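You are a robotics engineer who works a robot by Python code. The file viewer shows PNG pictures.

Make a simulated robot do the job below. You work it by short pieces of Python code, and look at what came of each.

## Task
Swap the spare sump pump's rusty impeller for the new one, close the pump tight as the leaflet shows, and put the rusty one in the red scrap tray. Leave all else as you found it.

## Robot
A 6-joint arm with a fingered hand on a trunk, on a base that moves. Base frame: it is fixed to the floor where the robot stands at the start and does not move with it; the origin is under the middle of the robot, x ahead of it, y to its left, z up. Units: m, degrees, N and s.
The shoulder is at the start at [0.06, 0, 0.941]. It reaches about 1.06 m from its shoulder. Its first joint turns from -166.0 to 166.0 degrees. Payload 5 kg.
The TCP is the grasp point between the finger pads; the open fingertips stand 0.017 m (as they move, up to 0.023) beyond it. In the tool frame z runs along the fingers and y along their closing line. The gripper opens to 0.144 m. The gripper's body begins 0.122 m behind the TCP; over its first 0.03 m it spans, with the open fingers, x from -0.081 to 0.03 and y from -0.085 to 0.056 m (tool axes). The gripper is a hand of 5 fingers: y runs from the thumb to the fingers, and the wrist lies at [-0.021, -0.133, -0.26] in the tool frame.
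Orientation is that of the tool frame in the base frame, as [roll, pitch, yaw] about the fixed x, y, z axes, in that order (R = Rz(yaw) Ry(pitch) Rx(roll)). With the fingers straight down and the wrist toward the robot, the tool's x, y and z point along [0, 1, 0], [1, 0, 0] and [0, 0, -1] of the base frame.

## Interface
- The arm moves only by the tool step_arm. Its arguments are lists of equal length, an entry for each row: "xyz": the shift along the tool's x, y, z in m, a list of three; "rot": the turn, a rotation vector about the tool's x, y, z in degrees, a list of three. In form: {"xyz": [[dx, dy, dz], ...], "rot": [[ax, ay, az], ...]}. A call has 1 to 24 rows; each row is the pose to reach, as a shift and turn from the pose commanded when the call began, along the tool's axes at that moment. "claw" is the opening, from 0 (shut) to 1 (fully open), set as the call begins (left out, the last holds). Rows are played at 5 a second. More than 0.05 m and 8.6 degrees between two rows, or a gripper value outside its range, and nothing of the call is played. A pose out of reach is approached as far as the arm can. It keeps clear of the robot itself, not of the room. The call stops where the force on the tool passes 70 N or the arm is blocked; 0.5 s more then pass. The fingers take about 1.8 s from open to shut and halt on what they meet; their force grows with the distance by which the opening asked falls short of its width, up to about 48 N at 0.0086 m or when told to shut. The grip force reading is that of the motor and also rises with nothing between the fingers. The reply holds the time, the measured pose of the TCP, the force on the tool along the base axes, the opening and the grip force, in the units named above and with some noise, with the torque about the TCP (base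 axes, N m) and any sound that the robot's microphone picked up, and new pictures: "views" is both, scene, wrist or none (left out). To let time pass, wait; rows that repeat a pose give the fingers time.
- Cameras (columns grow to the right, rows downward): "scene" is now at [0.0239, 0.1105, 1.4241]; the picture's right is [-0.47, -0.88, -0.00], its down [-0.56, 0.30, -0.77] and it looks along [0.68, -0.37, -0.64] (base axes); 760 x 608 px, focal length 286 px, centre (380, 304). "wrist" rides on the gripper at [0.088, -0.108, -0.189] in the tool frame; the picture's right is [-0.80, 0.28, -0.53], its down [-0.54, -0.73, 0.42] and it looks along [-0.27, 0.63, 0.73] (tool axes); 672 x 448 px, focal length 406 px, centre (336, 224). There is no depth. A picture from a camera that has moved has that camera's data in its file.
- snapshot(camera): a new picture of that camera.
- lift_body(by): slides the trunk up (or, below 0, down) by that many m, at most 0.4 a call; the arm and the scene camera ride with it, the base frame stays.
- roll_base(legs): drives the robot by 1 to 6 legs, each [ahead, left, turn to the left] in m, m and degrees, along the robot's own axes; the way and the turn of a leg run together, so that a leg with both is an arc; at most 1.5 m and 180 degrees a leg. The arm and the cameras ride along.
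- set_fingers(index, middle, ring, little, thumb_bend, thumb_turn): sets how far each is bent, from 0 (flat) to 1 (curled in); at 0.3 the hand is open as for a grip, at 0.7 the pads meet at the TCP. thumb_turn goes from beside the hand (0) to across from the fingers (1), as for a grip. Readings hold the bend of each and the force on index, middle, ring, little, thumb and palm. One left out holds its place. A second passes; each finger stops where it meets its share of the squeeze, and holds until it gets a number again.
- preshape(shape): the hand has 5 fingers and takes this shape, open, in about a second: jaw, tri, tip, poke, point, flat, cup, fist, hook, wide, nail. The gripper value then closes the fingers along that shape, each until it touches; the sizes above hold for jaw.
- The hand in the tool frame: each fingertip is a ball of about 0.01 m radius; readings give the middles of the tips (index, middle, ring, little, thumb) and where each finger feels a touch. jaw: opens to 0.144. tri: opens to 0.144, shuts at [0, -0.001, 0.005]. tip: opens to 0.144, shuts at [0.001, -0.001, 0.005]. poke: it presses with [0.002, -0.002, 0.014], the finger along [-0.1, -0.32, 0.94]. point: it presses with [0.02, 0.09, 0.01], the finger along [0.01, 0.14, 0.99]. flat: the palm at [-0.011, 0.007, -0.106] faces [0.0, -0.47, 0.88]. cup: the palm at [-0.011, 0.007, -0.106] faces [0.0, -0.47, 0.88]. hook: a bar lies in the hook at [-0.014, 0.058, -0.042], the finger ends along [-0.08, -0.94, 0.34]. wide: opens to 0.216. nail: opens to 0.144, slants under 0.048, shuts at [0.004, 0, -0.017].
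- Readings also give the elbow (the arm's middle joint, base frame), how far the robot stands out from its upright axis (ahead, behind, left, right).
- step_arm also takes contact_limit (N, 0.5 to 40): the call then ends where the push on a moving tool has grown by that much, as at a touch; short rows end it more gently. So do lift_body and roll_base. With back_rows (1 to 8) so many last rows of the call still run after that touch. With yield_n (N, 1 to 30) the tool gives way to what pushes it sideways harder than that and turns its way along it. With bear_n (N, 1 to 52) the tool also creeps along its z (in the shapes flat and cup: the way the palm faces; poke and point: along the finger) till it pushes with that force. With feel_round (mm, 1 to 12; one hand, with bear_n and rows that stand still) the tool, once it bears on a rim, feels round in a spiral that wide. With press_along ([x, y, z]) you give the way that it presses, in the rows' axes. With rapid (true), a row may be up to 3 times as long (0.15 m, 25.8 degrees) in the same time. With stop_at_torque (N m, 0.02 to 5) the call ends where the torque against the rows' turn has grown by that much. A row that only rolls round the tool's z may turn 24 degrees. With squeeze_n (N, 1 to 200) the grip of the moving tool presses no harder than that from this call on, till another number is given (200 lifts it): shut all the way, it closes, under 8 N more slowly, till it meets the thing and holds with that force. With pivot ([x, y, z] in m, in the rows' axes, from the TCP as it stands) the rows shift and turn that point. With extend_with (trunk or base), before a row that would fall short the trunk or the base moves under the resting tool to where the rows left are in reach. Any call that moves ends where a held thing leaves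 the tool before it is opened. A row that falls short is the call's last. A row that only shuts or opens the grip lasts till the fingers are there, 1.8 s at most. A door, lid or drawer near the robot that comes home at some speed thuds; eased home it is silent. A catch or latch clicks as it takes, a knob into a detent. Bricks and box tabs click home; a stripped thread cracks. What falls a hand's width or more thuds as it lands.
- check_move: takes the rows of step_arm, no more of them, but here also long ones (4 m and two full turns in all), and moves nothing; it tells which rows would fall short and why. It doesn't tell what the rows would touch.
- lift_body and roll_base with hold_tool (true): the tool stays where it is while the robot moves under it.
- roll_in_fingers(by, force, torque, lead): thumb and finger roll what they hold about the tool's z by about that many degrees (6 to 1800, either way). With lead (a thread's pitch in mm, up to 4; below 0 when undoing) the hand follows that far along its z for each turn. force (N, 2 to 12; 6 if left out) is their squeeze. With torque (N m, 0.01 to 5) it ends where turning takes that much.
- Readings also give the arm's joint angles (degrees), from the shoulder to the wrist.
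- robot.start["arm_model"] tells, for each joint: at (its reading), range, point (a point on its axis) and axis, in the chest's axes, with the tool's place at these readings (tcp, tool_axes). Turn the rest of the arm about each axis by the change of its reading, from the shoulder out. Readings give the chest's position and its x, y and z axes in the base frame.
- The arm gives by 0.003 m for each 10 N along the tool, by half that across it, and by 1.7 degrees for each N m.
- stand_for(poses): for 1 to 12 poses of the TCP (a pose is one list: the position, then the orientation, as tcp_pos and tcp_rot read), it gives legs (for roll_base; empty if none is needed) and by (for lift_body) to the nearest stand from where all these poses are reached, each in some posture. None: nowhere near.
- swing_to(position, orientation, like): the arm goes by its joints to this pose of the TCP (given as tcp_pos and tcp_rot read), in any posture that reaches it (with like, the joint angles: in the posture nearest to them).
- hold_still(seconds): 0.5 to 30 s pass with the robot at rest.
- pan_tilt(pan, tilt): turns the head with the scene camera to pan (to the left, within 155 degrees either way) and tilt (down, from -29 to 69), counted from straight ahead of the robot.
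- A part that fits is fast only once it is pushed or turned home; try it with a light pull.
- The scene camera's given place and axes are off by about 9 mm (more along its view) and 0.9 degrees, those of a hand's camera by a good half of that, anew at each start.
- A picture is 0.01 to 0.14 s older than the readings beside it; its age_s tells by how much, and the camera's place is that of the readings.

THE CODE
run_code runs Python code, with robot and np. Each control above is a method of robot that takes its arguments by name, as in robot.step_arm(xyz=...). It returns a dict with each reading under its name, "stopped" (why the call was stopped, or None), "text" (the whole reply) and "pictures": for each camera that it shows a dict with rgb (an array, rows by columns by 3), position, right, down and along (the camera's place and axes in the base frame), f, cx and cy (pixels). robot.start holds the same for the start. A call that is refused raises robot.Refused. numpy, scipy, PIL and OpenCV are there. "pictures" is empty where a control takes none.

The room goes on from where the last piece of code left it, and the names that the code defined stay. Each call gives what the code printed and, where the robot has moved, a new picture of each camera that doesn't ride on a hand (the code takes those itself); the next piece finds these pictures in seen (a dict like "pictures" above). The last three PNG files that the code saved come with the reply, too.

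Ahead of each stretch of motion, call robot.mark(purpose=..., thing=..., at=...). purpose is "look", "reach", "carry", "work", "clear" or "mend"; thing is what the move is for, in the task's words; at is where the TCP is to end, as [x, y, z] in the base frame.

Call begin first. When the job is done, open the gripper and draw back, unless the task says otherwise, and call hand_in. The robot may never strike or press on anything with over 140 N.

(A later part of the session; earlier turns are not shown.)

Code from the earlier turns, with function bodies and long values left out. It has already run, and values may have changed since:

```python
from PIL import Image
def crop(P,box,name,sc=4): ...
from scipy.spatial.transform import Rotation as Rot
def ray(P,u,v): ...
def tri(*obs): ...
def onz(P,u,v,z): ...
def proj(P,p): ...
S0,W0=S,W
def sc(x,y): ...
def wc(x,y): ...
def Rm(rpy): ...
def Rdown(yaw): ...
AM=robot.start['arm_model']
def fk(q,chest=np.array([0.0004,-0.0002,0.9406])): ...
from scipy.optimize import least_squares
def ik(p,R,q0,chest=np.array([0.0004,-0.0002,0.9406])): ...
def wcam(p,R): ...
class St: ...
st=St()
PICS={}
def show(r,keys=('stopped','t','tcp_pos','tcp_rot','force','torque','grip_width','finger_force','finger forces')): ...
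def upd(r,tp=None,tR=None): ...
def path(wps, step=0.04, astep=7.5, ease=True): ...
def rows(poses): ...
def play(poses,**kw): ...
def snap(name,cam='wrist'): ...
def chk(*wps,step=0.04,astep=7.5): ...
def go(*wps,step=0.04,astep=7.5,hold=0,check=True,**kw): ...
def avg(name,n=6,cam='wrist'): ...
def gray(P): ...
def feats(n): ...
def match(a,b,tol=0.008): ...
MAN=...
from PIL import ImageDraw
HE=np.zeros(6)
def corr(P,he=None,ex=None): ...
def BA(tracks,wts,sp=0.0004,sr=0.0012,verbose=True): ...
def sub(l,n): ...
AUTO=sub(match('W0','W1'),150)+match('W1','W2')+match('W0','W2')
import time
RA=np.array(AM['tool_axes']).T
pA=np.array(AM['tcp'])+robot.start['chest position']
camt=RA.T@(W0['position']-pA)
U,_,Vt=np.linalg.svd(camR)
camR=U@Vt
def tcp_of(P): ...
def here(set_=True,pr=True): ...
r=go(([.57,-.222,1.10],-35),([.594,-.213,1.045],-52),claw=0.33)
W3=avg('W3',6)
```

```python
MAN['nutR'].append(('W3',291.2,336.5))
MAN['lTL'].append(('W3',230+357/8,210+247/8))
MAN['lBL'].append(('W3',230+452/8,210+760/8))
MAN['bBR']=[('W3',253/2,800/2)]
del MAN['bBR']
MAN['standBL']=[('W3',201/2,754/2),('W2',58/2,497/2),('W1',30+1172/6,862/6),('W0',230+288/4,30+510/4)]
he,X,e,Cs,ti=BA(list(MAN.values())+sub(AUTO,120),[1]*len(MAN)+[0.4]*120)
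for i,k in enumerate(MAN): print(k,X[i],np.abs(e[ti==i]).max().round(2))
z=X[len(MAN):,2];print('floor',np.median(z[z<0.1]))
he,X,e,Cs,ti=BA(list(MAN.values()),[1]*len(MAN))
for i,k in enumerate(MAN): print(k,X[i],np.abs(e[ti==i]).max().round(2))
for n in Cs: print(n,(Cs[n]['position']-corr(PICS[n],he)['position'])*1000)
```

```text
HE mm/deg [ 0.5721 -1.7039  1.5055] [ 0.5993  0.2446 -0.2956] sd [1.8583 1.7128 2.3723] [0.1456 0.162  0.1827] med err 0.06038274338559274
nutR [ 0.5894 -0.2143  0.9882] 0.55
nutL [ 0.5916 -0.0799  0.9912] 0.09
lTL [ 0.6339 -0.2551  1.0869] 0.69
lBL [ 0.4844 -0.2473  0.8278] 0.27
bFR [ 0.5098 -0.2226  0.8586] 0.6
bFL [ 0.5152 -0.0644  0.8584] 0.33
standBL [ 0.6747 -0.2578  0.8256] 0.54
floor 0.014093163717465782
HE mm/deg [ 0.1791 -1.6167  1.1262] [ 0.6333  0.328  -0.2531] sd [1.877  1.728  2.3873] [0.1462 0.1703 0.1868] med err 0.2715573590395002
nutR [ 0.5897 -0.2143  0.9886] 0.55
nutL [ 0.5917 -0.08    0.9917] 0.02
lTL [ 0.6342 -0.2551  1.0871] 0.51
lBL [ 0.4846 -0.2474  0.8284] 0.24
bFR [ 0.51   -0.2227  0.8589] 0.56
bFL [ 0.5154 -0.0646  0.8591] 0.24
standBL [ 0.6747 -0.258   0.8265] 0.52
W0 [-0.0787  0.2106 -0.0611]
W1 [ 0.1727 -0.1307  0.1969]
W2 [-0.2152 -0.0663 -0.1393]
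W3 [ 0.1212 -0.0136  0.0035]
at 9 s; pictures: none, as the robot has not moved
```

```python
def BA(tracks,wts,extra=None,sp=0.0004,sr=0.0012,loose=('W1',),verbose=True):
    names=sorted({o[0] for t in tracks for o in t});nv=len(names)
    vi=np.array([names.index(o[0]) for t in tracks for o in t]);ti=np.array([i for i,t in enumerate(tracks) for o in t])
    uv=np.array([o[1:] for t in tracks for o in t]);w=np.array(wts)[ti]
    sig=np.array([np.r_[[sp]*3,[sr]*3]*(3 if n in loose else 1) for n in names])
    def resid(x,ret=False):
        Cs=[corr(PICS[n],x[:6],x[6+6*i:12+6*i]) for i,n in enumerate(names)]
        pos=np.array([c['position'] for c in Cs])[vi];M=np.array([np.c_[c['right'],c['down'],c['along']] for c in Cs])[vi]
        d=np.einsum('nij,nj->ni',M,np.c_[(uv-[336,224])/406.4,np.ones(len(uv))]);d/=np.linalg.norm(d,axis=1)[:,None]
        Pm=np.eye(3)-d[:,:,None]*d[:,None,:]
        wt=np.ones(len(uv))
        for it in range(2):
            A=np.zeros((len(tracks),3,3));b=np.zeros((len(tracks),3))
            np.add.at(A,ti,Pm*wt[:,None,None]);np.add.at(b,ti,np.einsum('nij,nj->ni',Pm,pos)*wt[:,None])
            X=np.linalg.solve(A+1e-12*np.eye(3),b[...,None])[...,0]
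            q=np.einsum('nji,nj->ni',M,X[ti]-pos);wt=1/q[:,2]**2
        e=q[:,:2]/q[:,2:]*406.4+[336,224]-uv
        if ret: return X,e,dict(zip(names,Cs))
        en=np.linalg.norm(e,axis=1)/0.5
        rob=np.sqrt(np.log1p(en**2/2)*2+1e-12)/(en+1e-9)
        pri=np.r_[x[:3]/0.003,x[3:6]/0.006,(x[6:].reshape(-1,6)/sig).ravel()]
        return np.r_[(e/0.5*(w*rob)[:,None]).ravel(),pri,extra(X,x[:6]) if extra else []]
    x0=np.r_[HE,np.zeros(6*nv)]
    r=least_squares(resid,x0,x_scale=0.001)
    X,e,Cs=resid(r.x,True)
    cov=np.linalg.inv(r.jac.T@r.jac)
    if verbose: print('HE mm/deg',r.x[:3]*1000,np.degrees(r.x[3:6]),'sd',np.sqrt(np.diag(cov))[:3]*1000,np.degrees(np.sqrt(np.diag(cov))[3:6]),'med err',np.median(np.linalg.norm(e,axis=1)),'cost',r.cost)
    return r.x[:6],X,e,Cs,ti
def tcam(he=None): return corr(wcam([0,0,0],np.eye(3)),he)
print(proj(tcam(np.zeros(6)),[-0.0001,0.0352,0.0064]),proj(tcam(he),[-0.0001,0.0352,0.0064]))
AUTO2=match('W0','W1');FL=[t for t in AUTO2 if tri(*[(PICS[n],u,v) for n,u,v in t])[0][2]<0.2]
NF=[t for t in AUTO2 if tri(*[(PICS[n],u,v) for n,u,v in t])[0][2]>0.7]
print(len(FL),len(NF),[len(match(a,'W3')) for a in ('W0','W1','W2')])
FL=sub(FL,40);NF=sub(NF,50)+[t for t in match('W1','W2')+match('W0','W2') if tri(*[(PICS[n],u,v) for n,u,v in t])[0][2]>0.7]
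K=list(MAN);nm=len(K)
def ex(X,h):
    g=lambda k:X[K.index(k)]
    fz=X[nm:nm+len(FL),2]
    return np.r_[(g('nutL')[2]-g('nutR')[2])/0.0007,(g('bFL')[2]-g('bFR')[2])/0.001,np.tanh(fz/0.03)*1.5,(proj(tcam(h),[-0.0001,0.0352,0.0064])-[344.0,267.3])/1.5]
he,X,e,Cs,ti=BA(list(MAN.values())+FL+NF,[1]*nm+[0.5]*(len(FL)+len(NF)),ex)
for i,k in enumerate(MAN): print(k,X[i],np.abs(e[ti==i]).max().round(2))
print('floor',np.median(X[nm:nm+len(FL),2]),proj(tcam(he),[-0.0001,0.0352,0.0064]))
for n in Cs: print(n,(Cs[n]['position']-corr(PICS[n],he)['position'])*1000,np.degrees(np.cross(corr(PICS[n],he)['along'],Cs[n]['along'])))
```

```text
[345.416  264.6341] [342.6536 271.9617]
1116 112 [0, 0, 0]
HE mm/deg [ 0.1806 -0.0492  2.347 ] [ 0.5577  0.0304 -0.3452] sd [1.01   1.0551 1.7871] [0.1457 0.1427 0.1775] med err 0.11135983811060535 cost 38.53196922985385
nutR [ 0.5895 -0.2134  0.9848] 0.31
nutL [ 0.5942 -0.0779  0.9856] 0.23
lTL [ 0.634  -0.2544  1.0841] 1.06
lBL [ 0.4843 -0.2468  0.8228] 0.42
bFR [ 0.5097 -0.2218  0.8539] 0.67
bFL [ 0.5157 -0.0625  0.8527] 0.47
standBL [ 0.6758 -0.257   0.8202] 0.61
floor 0.00034062930766292694 [344.748  269.1415]
W0 [-0.0415  0.2745 -0.0558] [0.0565 0.012  0.0448]
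W1 [0.7453 0.0699 0.3709] [-0.0618 -0.0526 -0.0096]
W2 [-0.1426 -0.2674 -0.0428] [-0.05    0.0143 -0.0103]
W3 [ 0.1013 -0.0149  0.0543] [ 0.0031 -0.0029 -0.0021]
at 9 s; pictures: none, as the robot has not moved
```

```python
HE=he.copy();CS=dict(Cs)
NR=X[K.index('nutR')].copy();NL=X[K.index('nutL')].copy();PC=(NR+NL)/2
def circ(c,r,z,n=72): 
    a=np.linspace(0,2*np.pi,n+1);return np.c_[c[0]+r*np.cos(a),c[1]+r*np.sin(a),np.full(n+1,z)]
def overlay(P,box,sc,curves,name,gam=1.0):
    rgb=(255*(np.asarray(P['rgb']).clip(0,255)/255.)**gam).astype('uint8')
    im=Image.fromarray(rgb).crop(box);im=im.resize((int(im.width*sc),int(im.height*sc)),Image.BICUBIC);d=ImageDraw.Draw(im)
    for c,col in curves:
        uv=[tuple((proj(P,p)-box[:2])*sc) for p in c]
        if len(uv)==1: u=uv[0];d.line([u[0]-5,u[1],u[0]+5,u[1]],fill=col);d.line([u[0],u[1]-5,u[0],u[1]+5],fill=col)
        else: d.line(uv,fill=col)
    im.save(name)
zt=0.985
cur=[(circ(NR,.014,zt),'red'),(circ(NR,.014,zt-.014),'red'),(circ(NL,.014,zt),'red'),(circ(NL,.014,zt-.014),'red'),(circ(PC,.028,zt+.016),'lime'),(circ(PC,.028,zt-.014),'lime'),(circ(PC,.08,zt-.017),'cyan')]
overlay(CS['W1'],(30,0,260,170),6,cur,'w.png',0.7);overlay(CS['W0'],(160,0,340,160),7,cur,'w2.png',0.7);overlay(CS['W3'],(180,300,380,448),6,cur,'w3.png',0.7)
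```

```text
at 9 s; pictures: w.png, w2.png, w3.png
```

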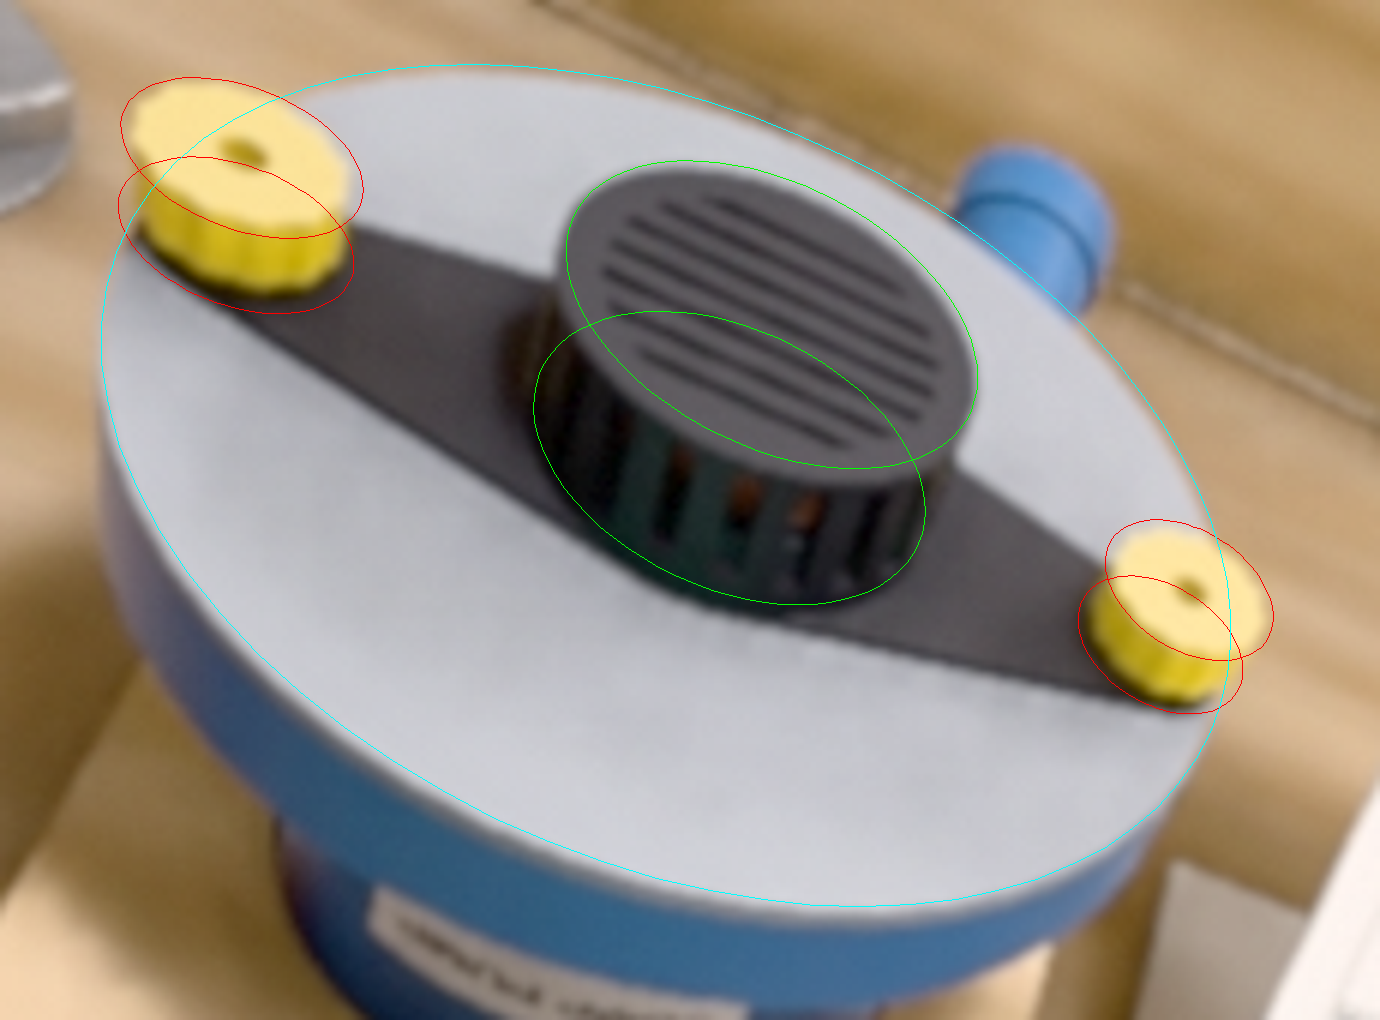

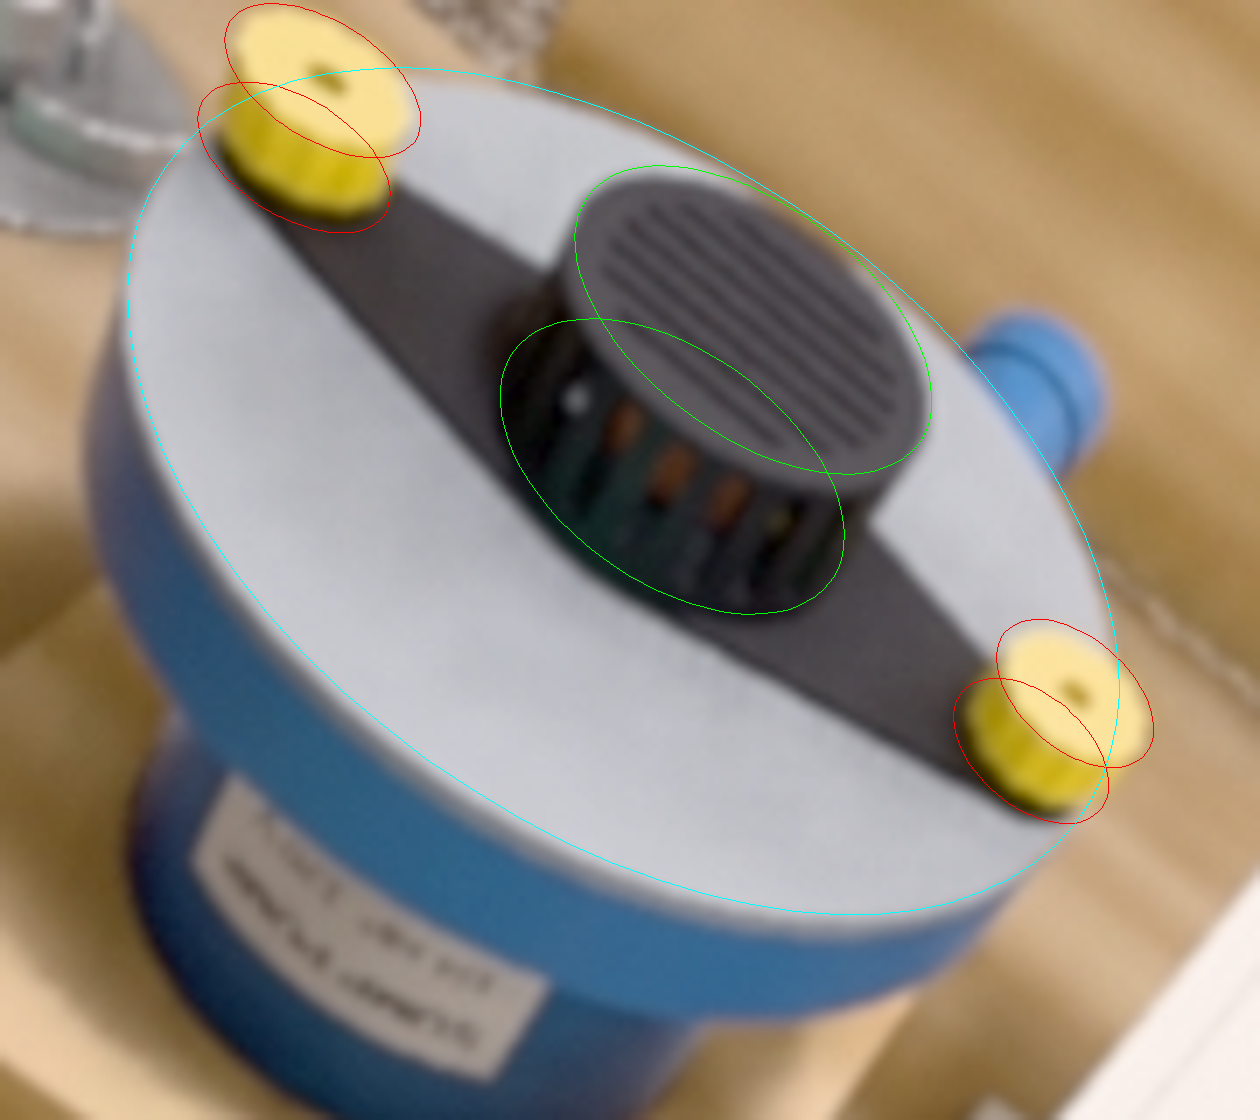

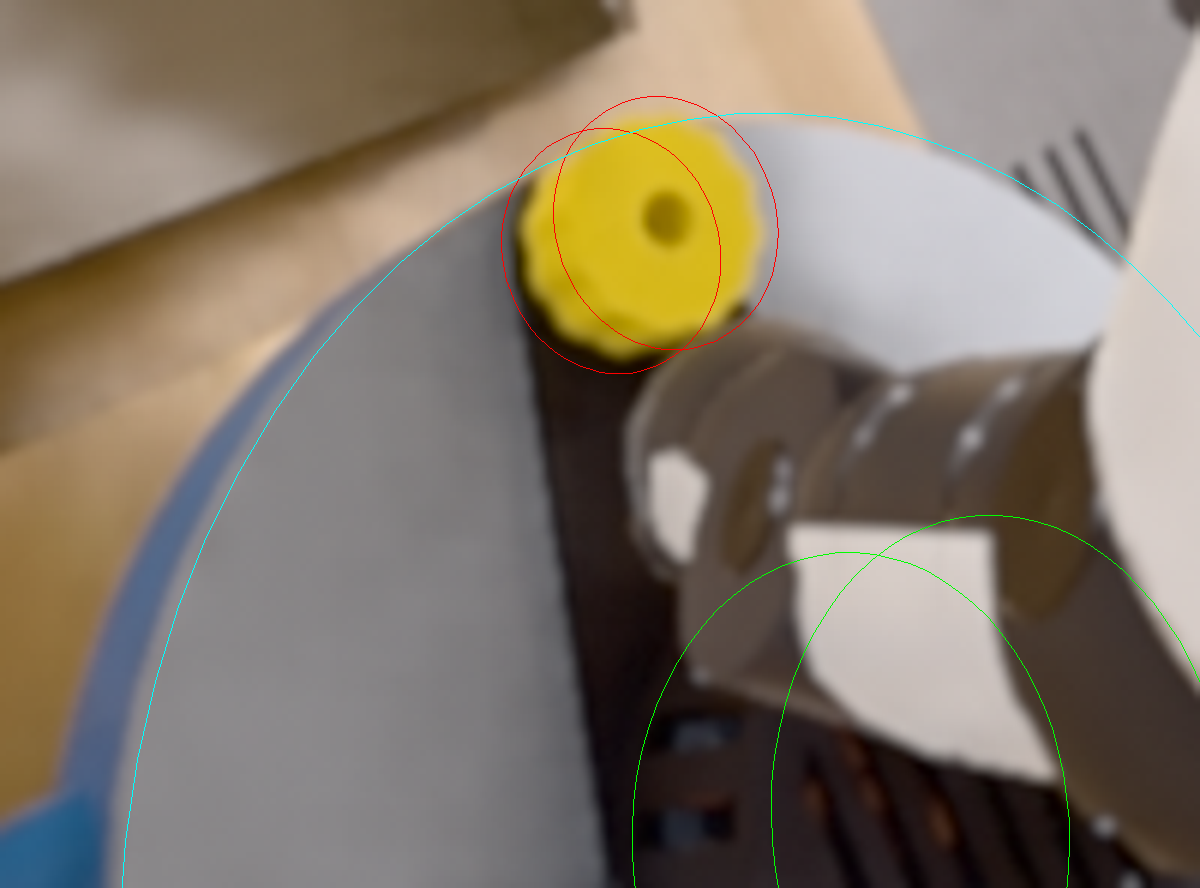

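```python
here()
YN=-65
r=go(([NR[0],NR[1],1.015],YN),([NR[0],NR[1],0.995],YN),step=0.02,claw=0.29)
time.sleep(0.4);here()
W4=avg('W4',3)
r=go(([NR[0],NR[1],0.978],YN),step=0.001,contact_limit=2.5)
print(r['text']);here(False)
W5=avg('W5',3)
cur=[(circ(NR,.012,zt),'red'),(circ(NR,.012,zt-.013),'red'),([NR],'red')]
overlay(corr(W4),(240,220,420,400),6,cur,'w.png',0.7);overlay(corr(W5),(240,220,420,400),6,cur,'w2.png',0.7)
```

```text
here [ 0.5937 -0.2137  1.0444] [179.64  -0.38 -52.23]
{'stopped': None, 't': 10.7, 'tcp_pos': [0.5901, -0.2125, 0.9963], 'tcp_rot': [-179.6, 0.3, -65.0], 'force': [-0.7, 1.1, -0.7], 'torque': [0.01, -0.05, 0.0], 'grip_width': 0.0428, 'finger_force': 0.0, 'finger forces': [0.1, 0.0, 0.0, 0.0, 0.0, 0.1]}
here [ 0.5894 -0.2122  0.9942] [-179.69    0.22  -64.9 ]
pose spread [0. 0. 0.]
{'stopped': "stopped in row 15: the force on the tool changed by as much as was asked; the commanded pose now lies on the row's line, as far along as the tool got", 't': 14.2, 'tcp_pos': [0.5898, -0.2135, 0.9872], 'tcp_rot': [179.8, 0.1, -65.1], 'force': [0.1, 0.0, 1.0], 'torque': [-0.02, -0.02, -0.01], 'grip_width': 0.0429, 'finger_force': 0.0, 'finger forces': [0.1, 0.0, 0.1, 0.1, 0.3, 0.1]}
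t: 14.2
tcp_pos: [0.5898, -0.2135, 0.9872]
tcp_rot: [179.8, 0.1, -65.1]
force: [0.1, 0.0, 1.0]
torque: [-0.02, -0.02, -0.01]
grip_width: 0.0429
finger_force: 0.0
shape: tip
bend: [0.59, 0.93, 0.95, 0.96, 0.58, 1.0]
finger forces: [0.1, 0.0, 0.1, 0.1, 0.3, 0.1]
fingertips: [[0.0001, 0.03, 0.0053], [-0.0117, -0.005, -0.0664], [-0.0347, -0.0101, -0.0776], [-0.0513, -0.0119, -0.0883], [-0.0011, -0.0317, 0.0041]]
joint angles: [12.2, 36.9, 0.0, 63.1, -77.3, 140.9, 86.3]
elbow: [0.297, -0.054, 1.2814]
joints allow a turn about the tool's z of: [20.0, -130.0]
trunk travel left (down, up): [-0.43, 0.16]
robot x, y, heading: [-0.0035, 0.0002, -0.0]
stands out: [0.767, 0.319, 0.319, 0.319]
chest position: [0.0016, -0.0002, 1.0203]
chest axes: [[1.0, 0.0, -0.0014], [0.0, 1.0, 0.0001], [0.0014, -0.0001, 1.0]]
head pan, tilt: [-28.3, 39.5]
stopped in row 15: the force on the tool changed by as much as was asked; the commanded pose now lies on the row's line, as far along as the tool got
here [ 0.5881 -0.2141  0.9842] [179.89  -0.09 -64.9 ]
pose spread [0. 0. 0.]
at 14 s; pictures: scene, w.png, w2.png
```

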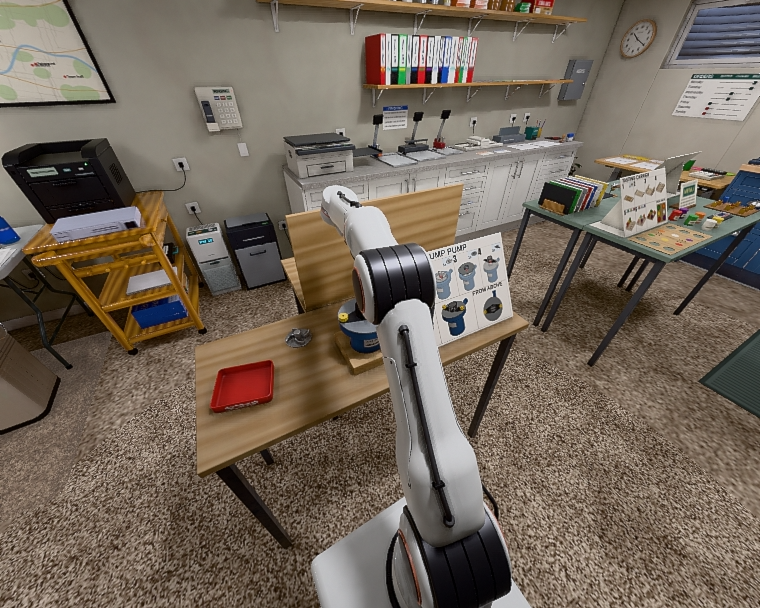

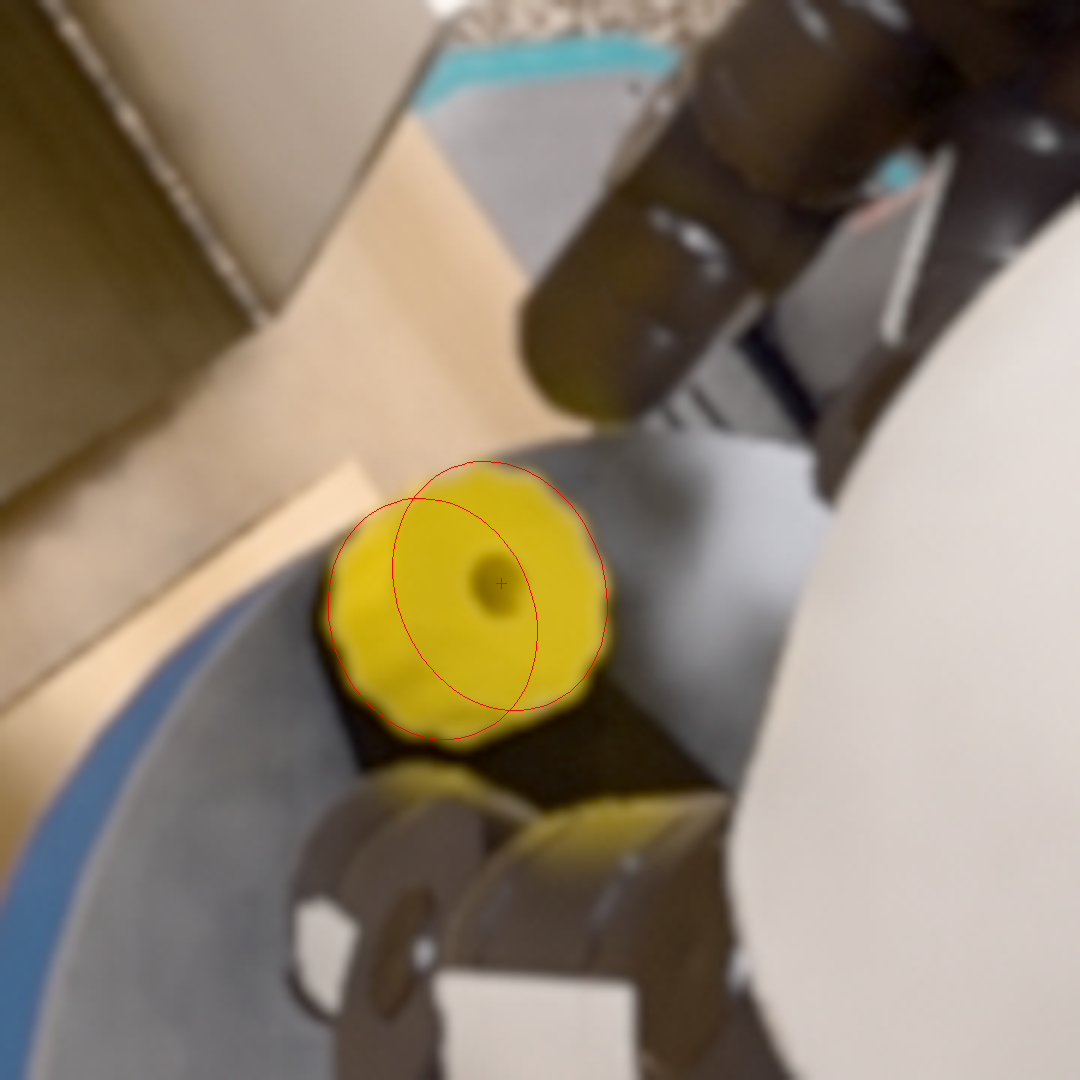

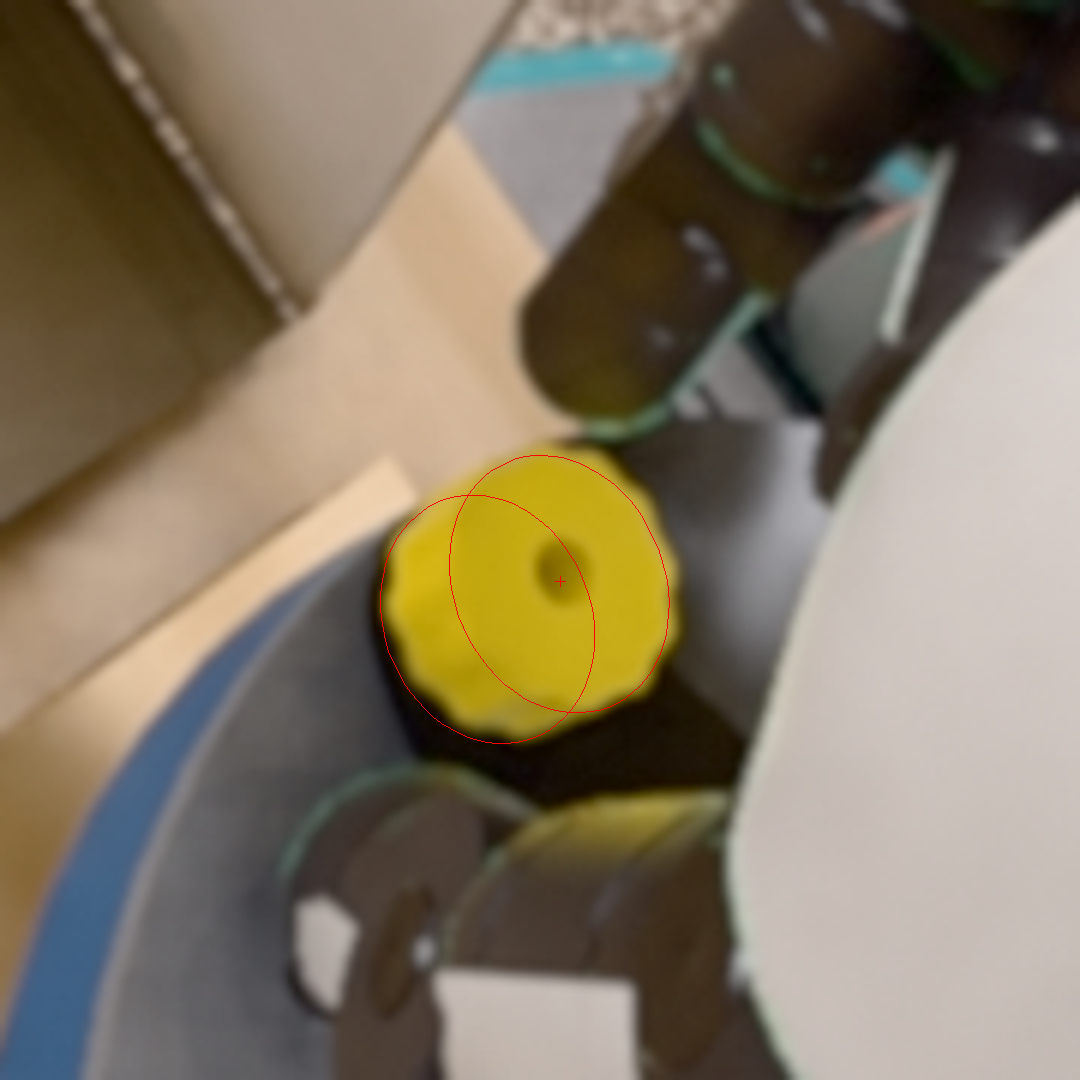

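```python
r=robot.hold_still(seconds=0.5);print(r['text']);here(False)
def fkr(r):
    p,R,_=fk(r['joint angles'],np.zeros(3));A=np.array(r['chest axes']).T
    return A@p+r['chest position']
print(fkr(r))
for n,u in (('W4',(240+497/6,220+584/6)),('W5',(240+564/6,220+572/6))):
    P=corr(PICS[n]);print(n,onz(P,*u,0.985),tcp_of(PICS[n])[0])
```

```text
t: 14.7
tcp_pos: [0.5898, -0.2135, 0.9872]
tcp_rot: [179.8, 0.1, -65.1]
force: [-0.5, 0.4, 0.3]
mean force: [0.08, 0.15, 0.44]
torque: [-0.02, -0.02, 0.0]
grip_width: 0.0429
finger_force: 0.0
shape: tip
bend: [0.59, 0.93, 0.95, 0.96, 0.58, 1.0]
finger forces: [0.0, 0.0, 0.0, 0.1, 0.2, 0.0]
fingertips: [[0.0001, 0.03, 0.0053], [-0.0117, -0.005, -0.0664], [-0.0347, -0.0101, -0.0776], [-0.0513, -0.0119, -0.0883], [-0.0011, -0.0317, 0.0041]]
joint angles: [12.2, 36.9, 0.0, 63.1, -77.4, 140.9, 86.2]
elbow: [0.297, -0.054, 1.2814]
trunk travel left (down, up): [-0.43, 0.16]
robot x, y, heading: [-0.0035, 0.0002, -0.0]
stands out: [0.767, 0.319, 0.319, 0.319]
chest position: [0.0016, -0.0002, 1.0204]
chest axes: [[1.0, 0.0, -0.0014], [0.0, 1.0, 0.0001], [0.0014, -0.0001, 1.0]]
head pan, tilt: [-28.3, 39.5]
here [ 0.588  -0.2141  0.9842] [179.87  -0.1  -64.9 ]
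[ 0.59   -0.2146  0.9863]
W4 [ 0.5901 -0.2138  0.985 ] [ 0.5894 -0.2122  0.9942]
W5 [ 0.5887 -0.2139  0.985 ] [ 0.5881 -0.2141  0.9842]
at 15 s; pictures: scene
```

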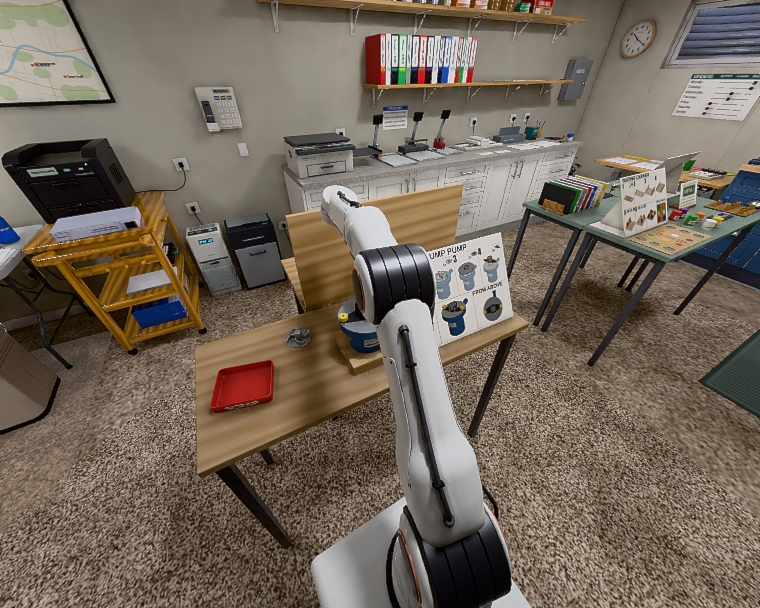

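```python
def rel(d,n=1,rot=(0,0,0),hold=0,pr=True,**kw):
    # shift d in base axes, rot in tool axes (deg), from the commanded pose
    ps=[(st.p+np.array(d)*k/n,st.R@Rot.from_rotvec(np.array(rot)*k/n,degrees=True).as_matrix()) for k in range(1,n+1)]
    ps+=[ps[-1]]*hold
    r=play(ps,**kw)
    if pr: show(r)
    return r
def pose(pr=True):
    # best estimate of the tool: mean of reading and camera-derived pose
    p,R=here(False,False);r=st.last
    p2=np.array(r['tcp_pos']);R2=Rm(r['tcp_rot'])
    Rm_=Rot.from_matrix([R,R2]).mean().as_matrix();pm=(p+p2)/2
    if pr: print('pose',pm,Rot.from_matrix(Rm_).as_euler('xyz',degrees=True).round(2),'diff mm',((p2-p)*1000).round(1))
    return pm,Rm_
def sync(): st.p,st.R=pose()
upd(r);sync()
robot.mark(purpose='work',thing='right thumb nut',at=[0.5895,-0.2135,0.987])
r=rel([0,0,0.001],hold=3,claw=0,squeeze_n=8);print(r['text'])
W6=avg('W6',3);pose()
overlay(corr(W6),(240,220,420,400),6,cur,'w.png',0.7)
```

```text
pose [ 0.5889 -0.2138  0.9857] [179.83   0.   -65.  ] diff mm [1.8 0.6 3. ]
{'stopped': None, 't': 16.6, 'tcp_pos': [0.5898, -0.2132, 0.9874], 'tcp_rot': [179.8, 0.1, -65.1], 'force': [-0.9, -1.8, 0.2], 'torque': [-0.02, -0.02, -0.02], 'grip_width': 0.0211, 'finger_force': 7.9, 'finger forces': [7.6, 0.1, 0.1, 0.1, 6.4, 0.0]}
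t: 16.6
tcp_pos: [0.5898, -0.2132, 0.9874]
tcp_rot: [179.8, 0.1, -65.1]
force: [-0.9, -1.8, 0.2]
mean force: [-0.45, -0.54, 0.3]
torque: [-0.02, -0.02, -0.02]
grip_width: 0.0211
finger_force: 7.9
shape: tip
bend: [0.64, 0.97, 0.99, 1.0, 0.64, 1.0]
finger forces: [7.6, 0.1, 0.1, 0.1, 6.4, 0.0]
fingertips: [[0.0009, 0.0204, 0.0058], [-0.0132, -0.0053, -0.0758], [-0.0348, -0.0097, -0.0854], [-0.0516, -0.0101, -0.0947], [0.0007, -0.0214, 0.0036]]
touch: [[0.0006, 0.0131, 0.0057], -, -, -, [-0.001, -0.0114, 0.0037]]
joint angles: [12.1, 37.0, 0.0, 63.0, -77.5, 141.1, 86.1]
elbow: [0.2977, -0.0522, 1.2791]
joints allow a turn about the tool's z of: [20.0, -130.0]
trunk travel left (down, up): [-0.43, 0.16]
robot x, y, heading: [-0.0035, 0.0002, -0.0]
stands out: [0.767, 0.319, 0.319, 0.319]
chest position: [0.0016, -0.0003, 1.0204]
chest axes: [[1.0, 0.0, -0.0013], [0.0, 1.0, 0.0001], [0.0013, -0.0001, 1.0]]
head pan, tilt: [-28.3, 39.5]
pose spread [0. 0. 0.]
pose [ 0.589  -0.2135  0.9859] [179.81   0.   -65.01] diff mm [1.7 0.7 3. ]
at 17 s; pictures: scene, w.png
```

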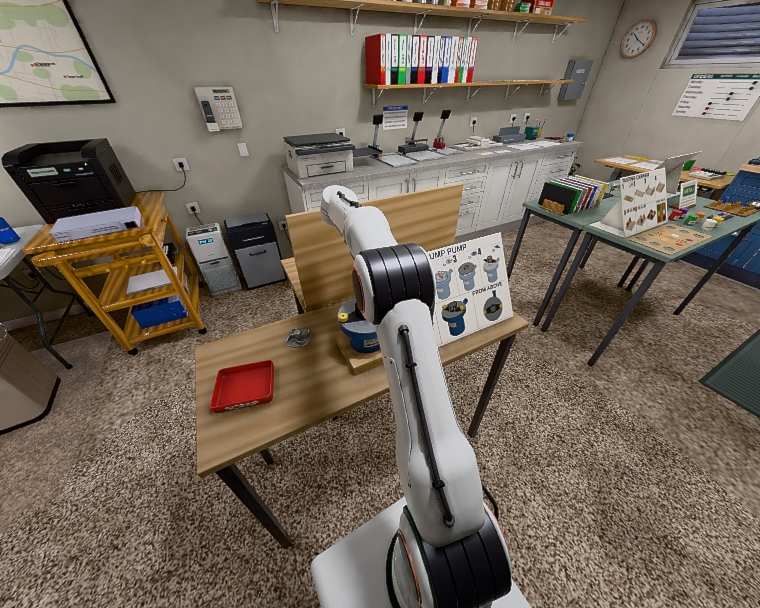

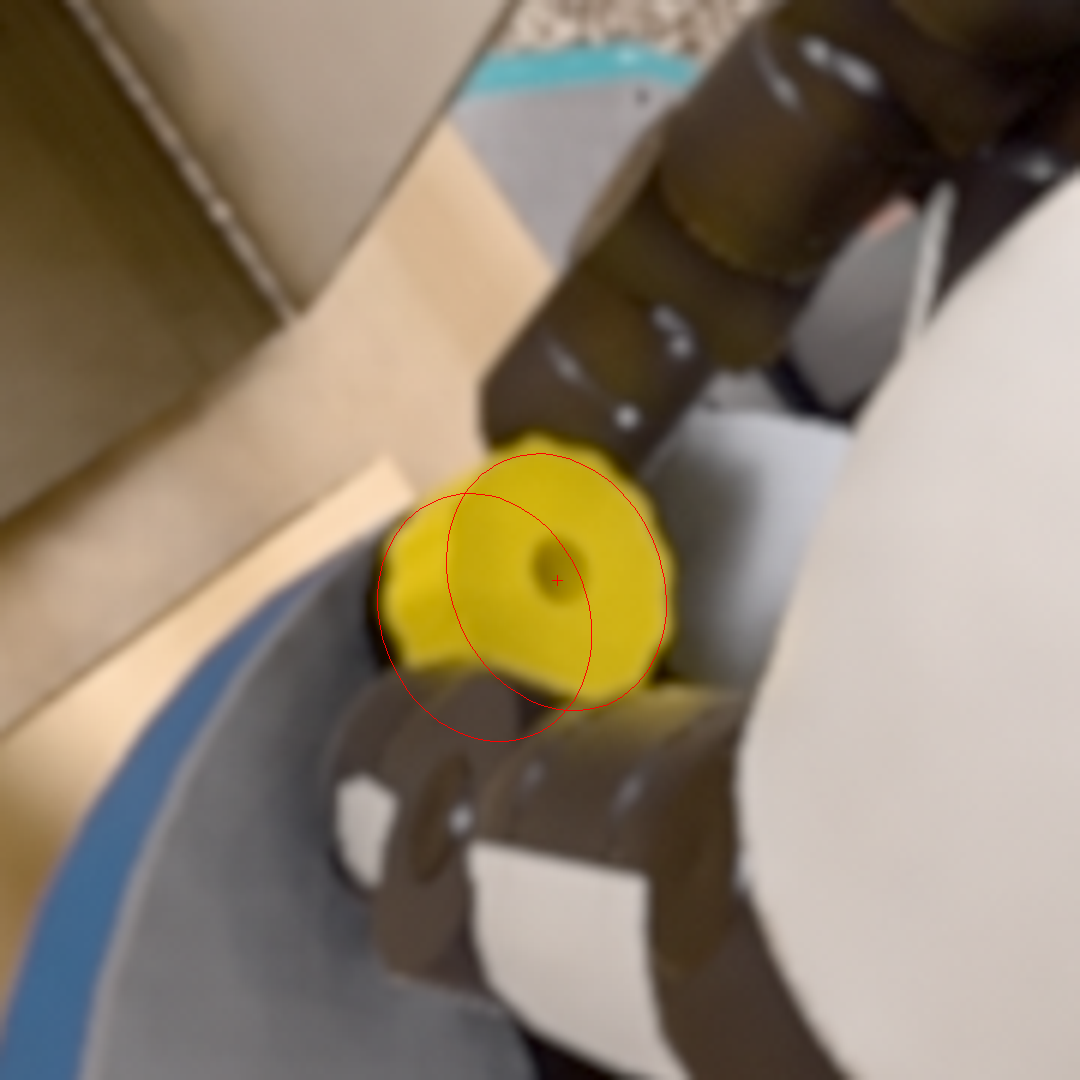

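```python
def ony(P,u,v,y):
    o,d=ray(P,u,v);return o+d*(y-o[1])/d[1]
print('nut top in tool',ony(tcam(),240+560/6,220+571/6,0.00085))
GR=dict(pose=pose(),tcp=np.array(r['tcp_pos']),rot=r['tcp_rot'],q=r['joint angles'])
r=robot.roll_in_fingers(by=-720,force=9,lead=-1.0);upd(r);print(r['text'])
W7=avg('W7',2);pose()
overlay(corr(W7),(240,220,420,400),6,cur,'w.png',0.7)
```

```text
nut top in tool [-0.0008  0.0009  0.0021]
pose [ 0.589  -0.2135  0.9859] [179.81   0.   -65.01] diff mm [1.7 0.7 3. ]
t: 67.8
tcp_pos: [0.589, -0.2152, 1.0017]
tcp_rot: [-179.6, 0.2, -14.7]
force: [-0.4, -0.8, 0.2]
mean force: [-0.39, -1.72, 1.21]
torque: [-0.02, -0.02, -0.02]
grip_width: 0.0067
finger_force: 5.6
shape: tip
bend: [0.7, 1.0, 1.0, 1.0, 0.68, 1.0]
finger forces: [2.9, 0.0, 0.0, 0.1, 1.6, 0.1]
fingertips: [[0.0018, 0.0093, 0.0051], [-0.0124, -0.0023, -0.082], [-0.0358, -0.0056, -0.0915], [-0.0532, -0.0086, -0.0992], [0.0003, -0.0123, 0.0029]]
touch: [[-0.0021, 0.009, 0.0148], -, -, -, [-0.0031, -0.0141, 0.0156]]
joint angles: [8.7, 17.7, 0.0, 89.2, -66.2, 96.2, 75.6]
elbow: [0.2033, -0.0246, 1.3459]
trunk travel left (down, up): [-0.43, 0.16]
robot x, y, heading: [-0.0035, 0.0002, -0.0]
stands out: [0.725, 0.319, 0.319, 0.319]
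chest position: [0.0013, -0.0001, 1.0204]
chest axes: [[1.0, 0.0, -0.0011], [0.0, 1.0, 0.0], [0.0011, 0.0, 1.0]]
head pan, tilt: [-28.3, 39.5]
fingers rolled: -290.0
strokes: 5
stopped: the grip shut on nothing
pose spread [0. 0. 0.]
pose [ 0.5889 -0.2157  1.0013] [-179.66    0.24  -14.7 ] diff mm [0.2 0.9 0.9]
at 68 s; pictures: scene, w.png
```

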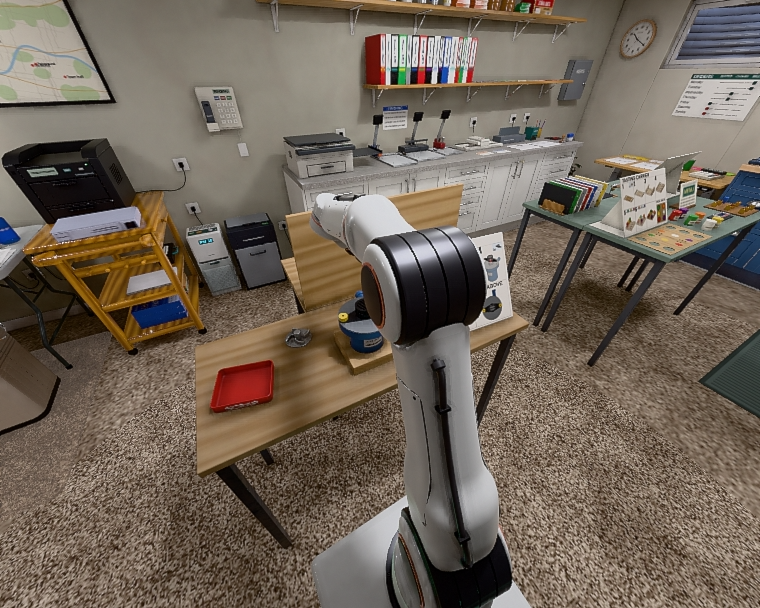

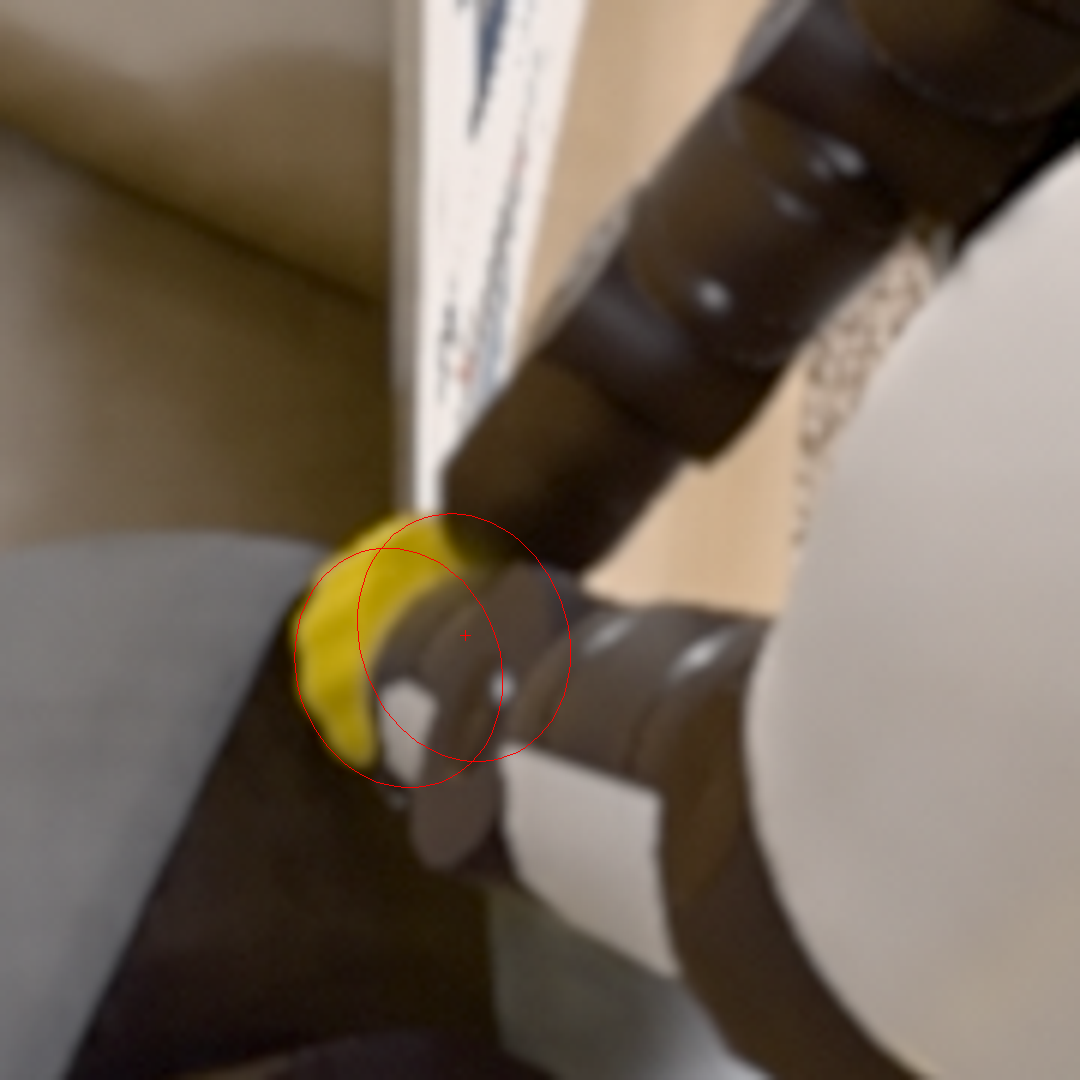

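```python
W7=avg('W7',4)
C7=corr(W7)
lf=[X[K.index('lTL')],X[K.index('lBL')]]
overlay(C7,(0,0,672,448),2,cur+[(lf,'lime'),([X[K.index('standBL')]],'lime'),(circ(PC,.08,0.9675),'cyan'),(circ(PC,.028,.999),'cyan')],'w.png',0.7)
S7=avg('S7',4,'scene');crop(S7,(300,200,540,400),'s.png',5)
```

```text
pose spread [0. 0. 0.]
pose spread [0. 0. 0.]
at 68 s; pictures: w.png, s.png
```

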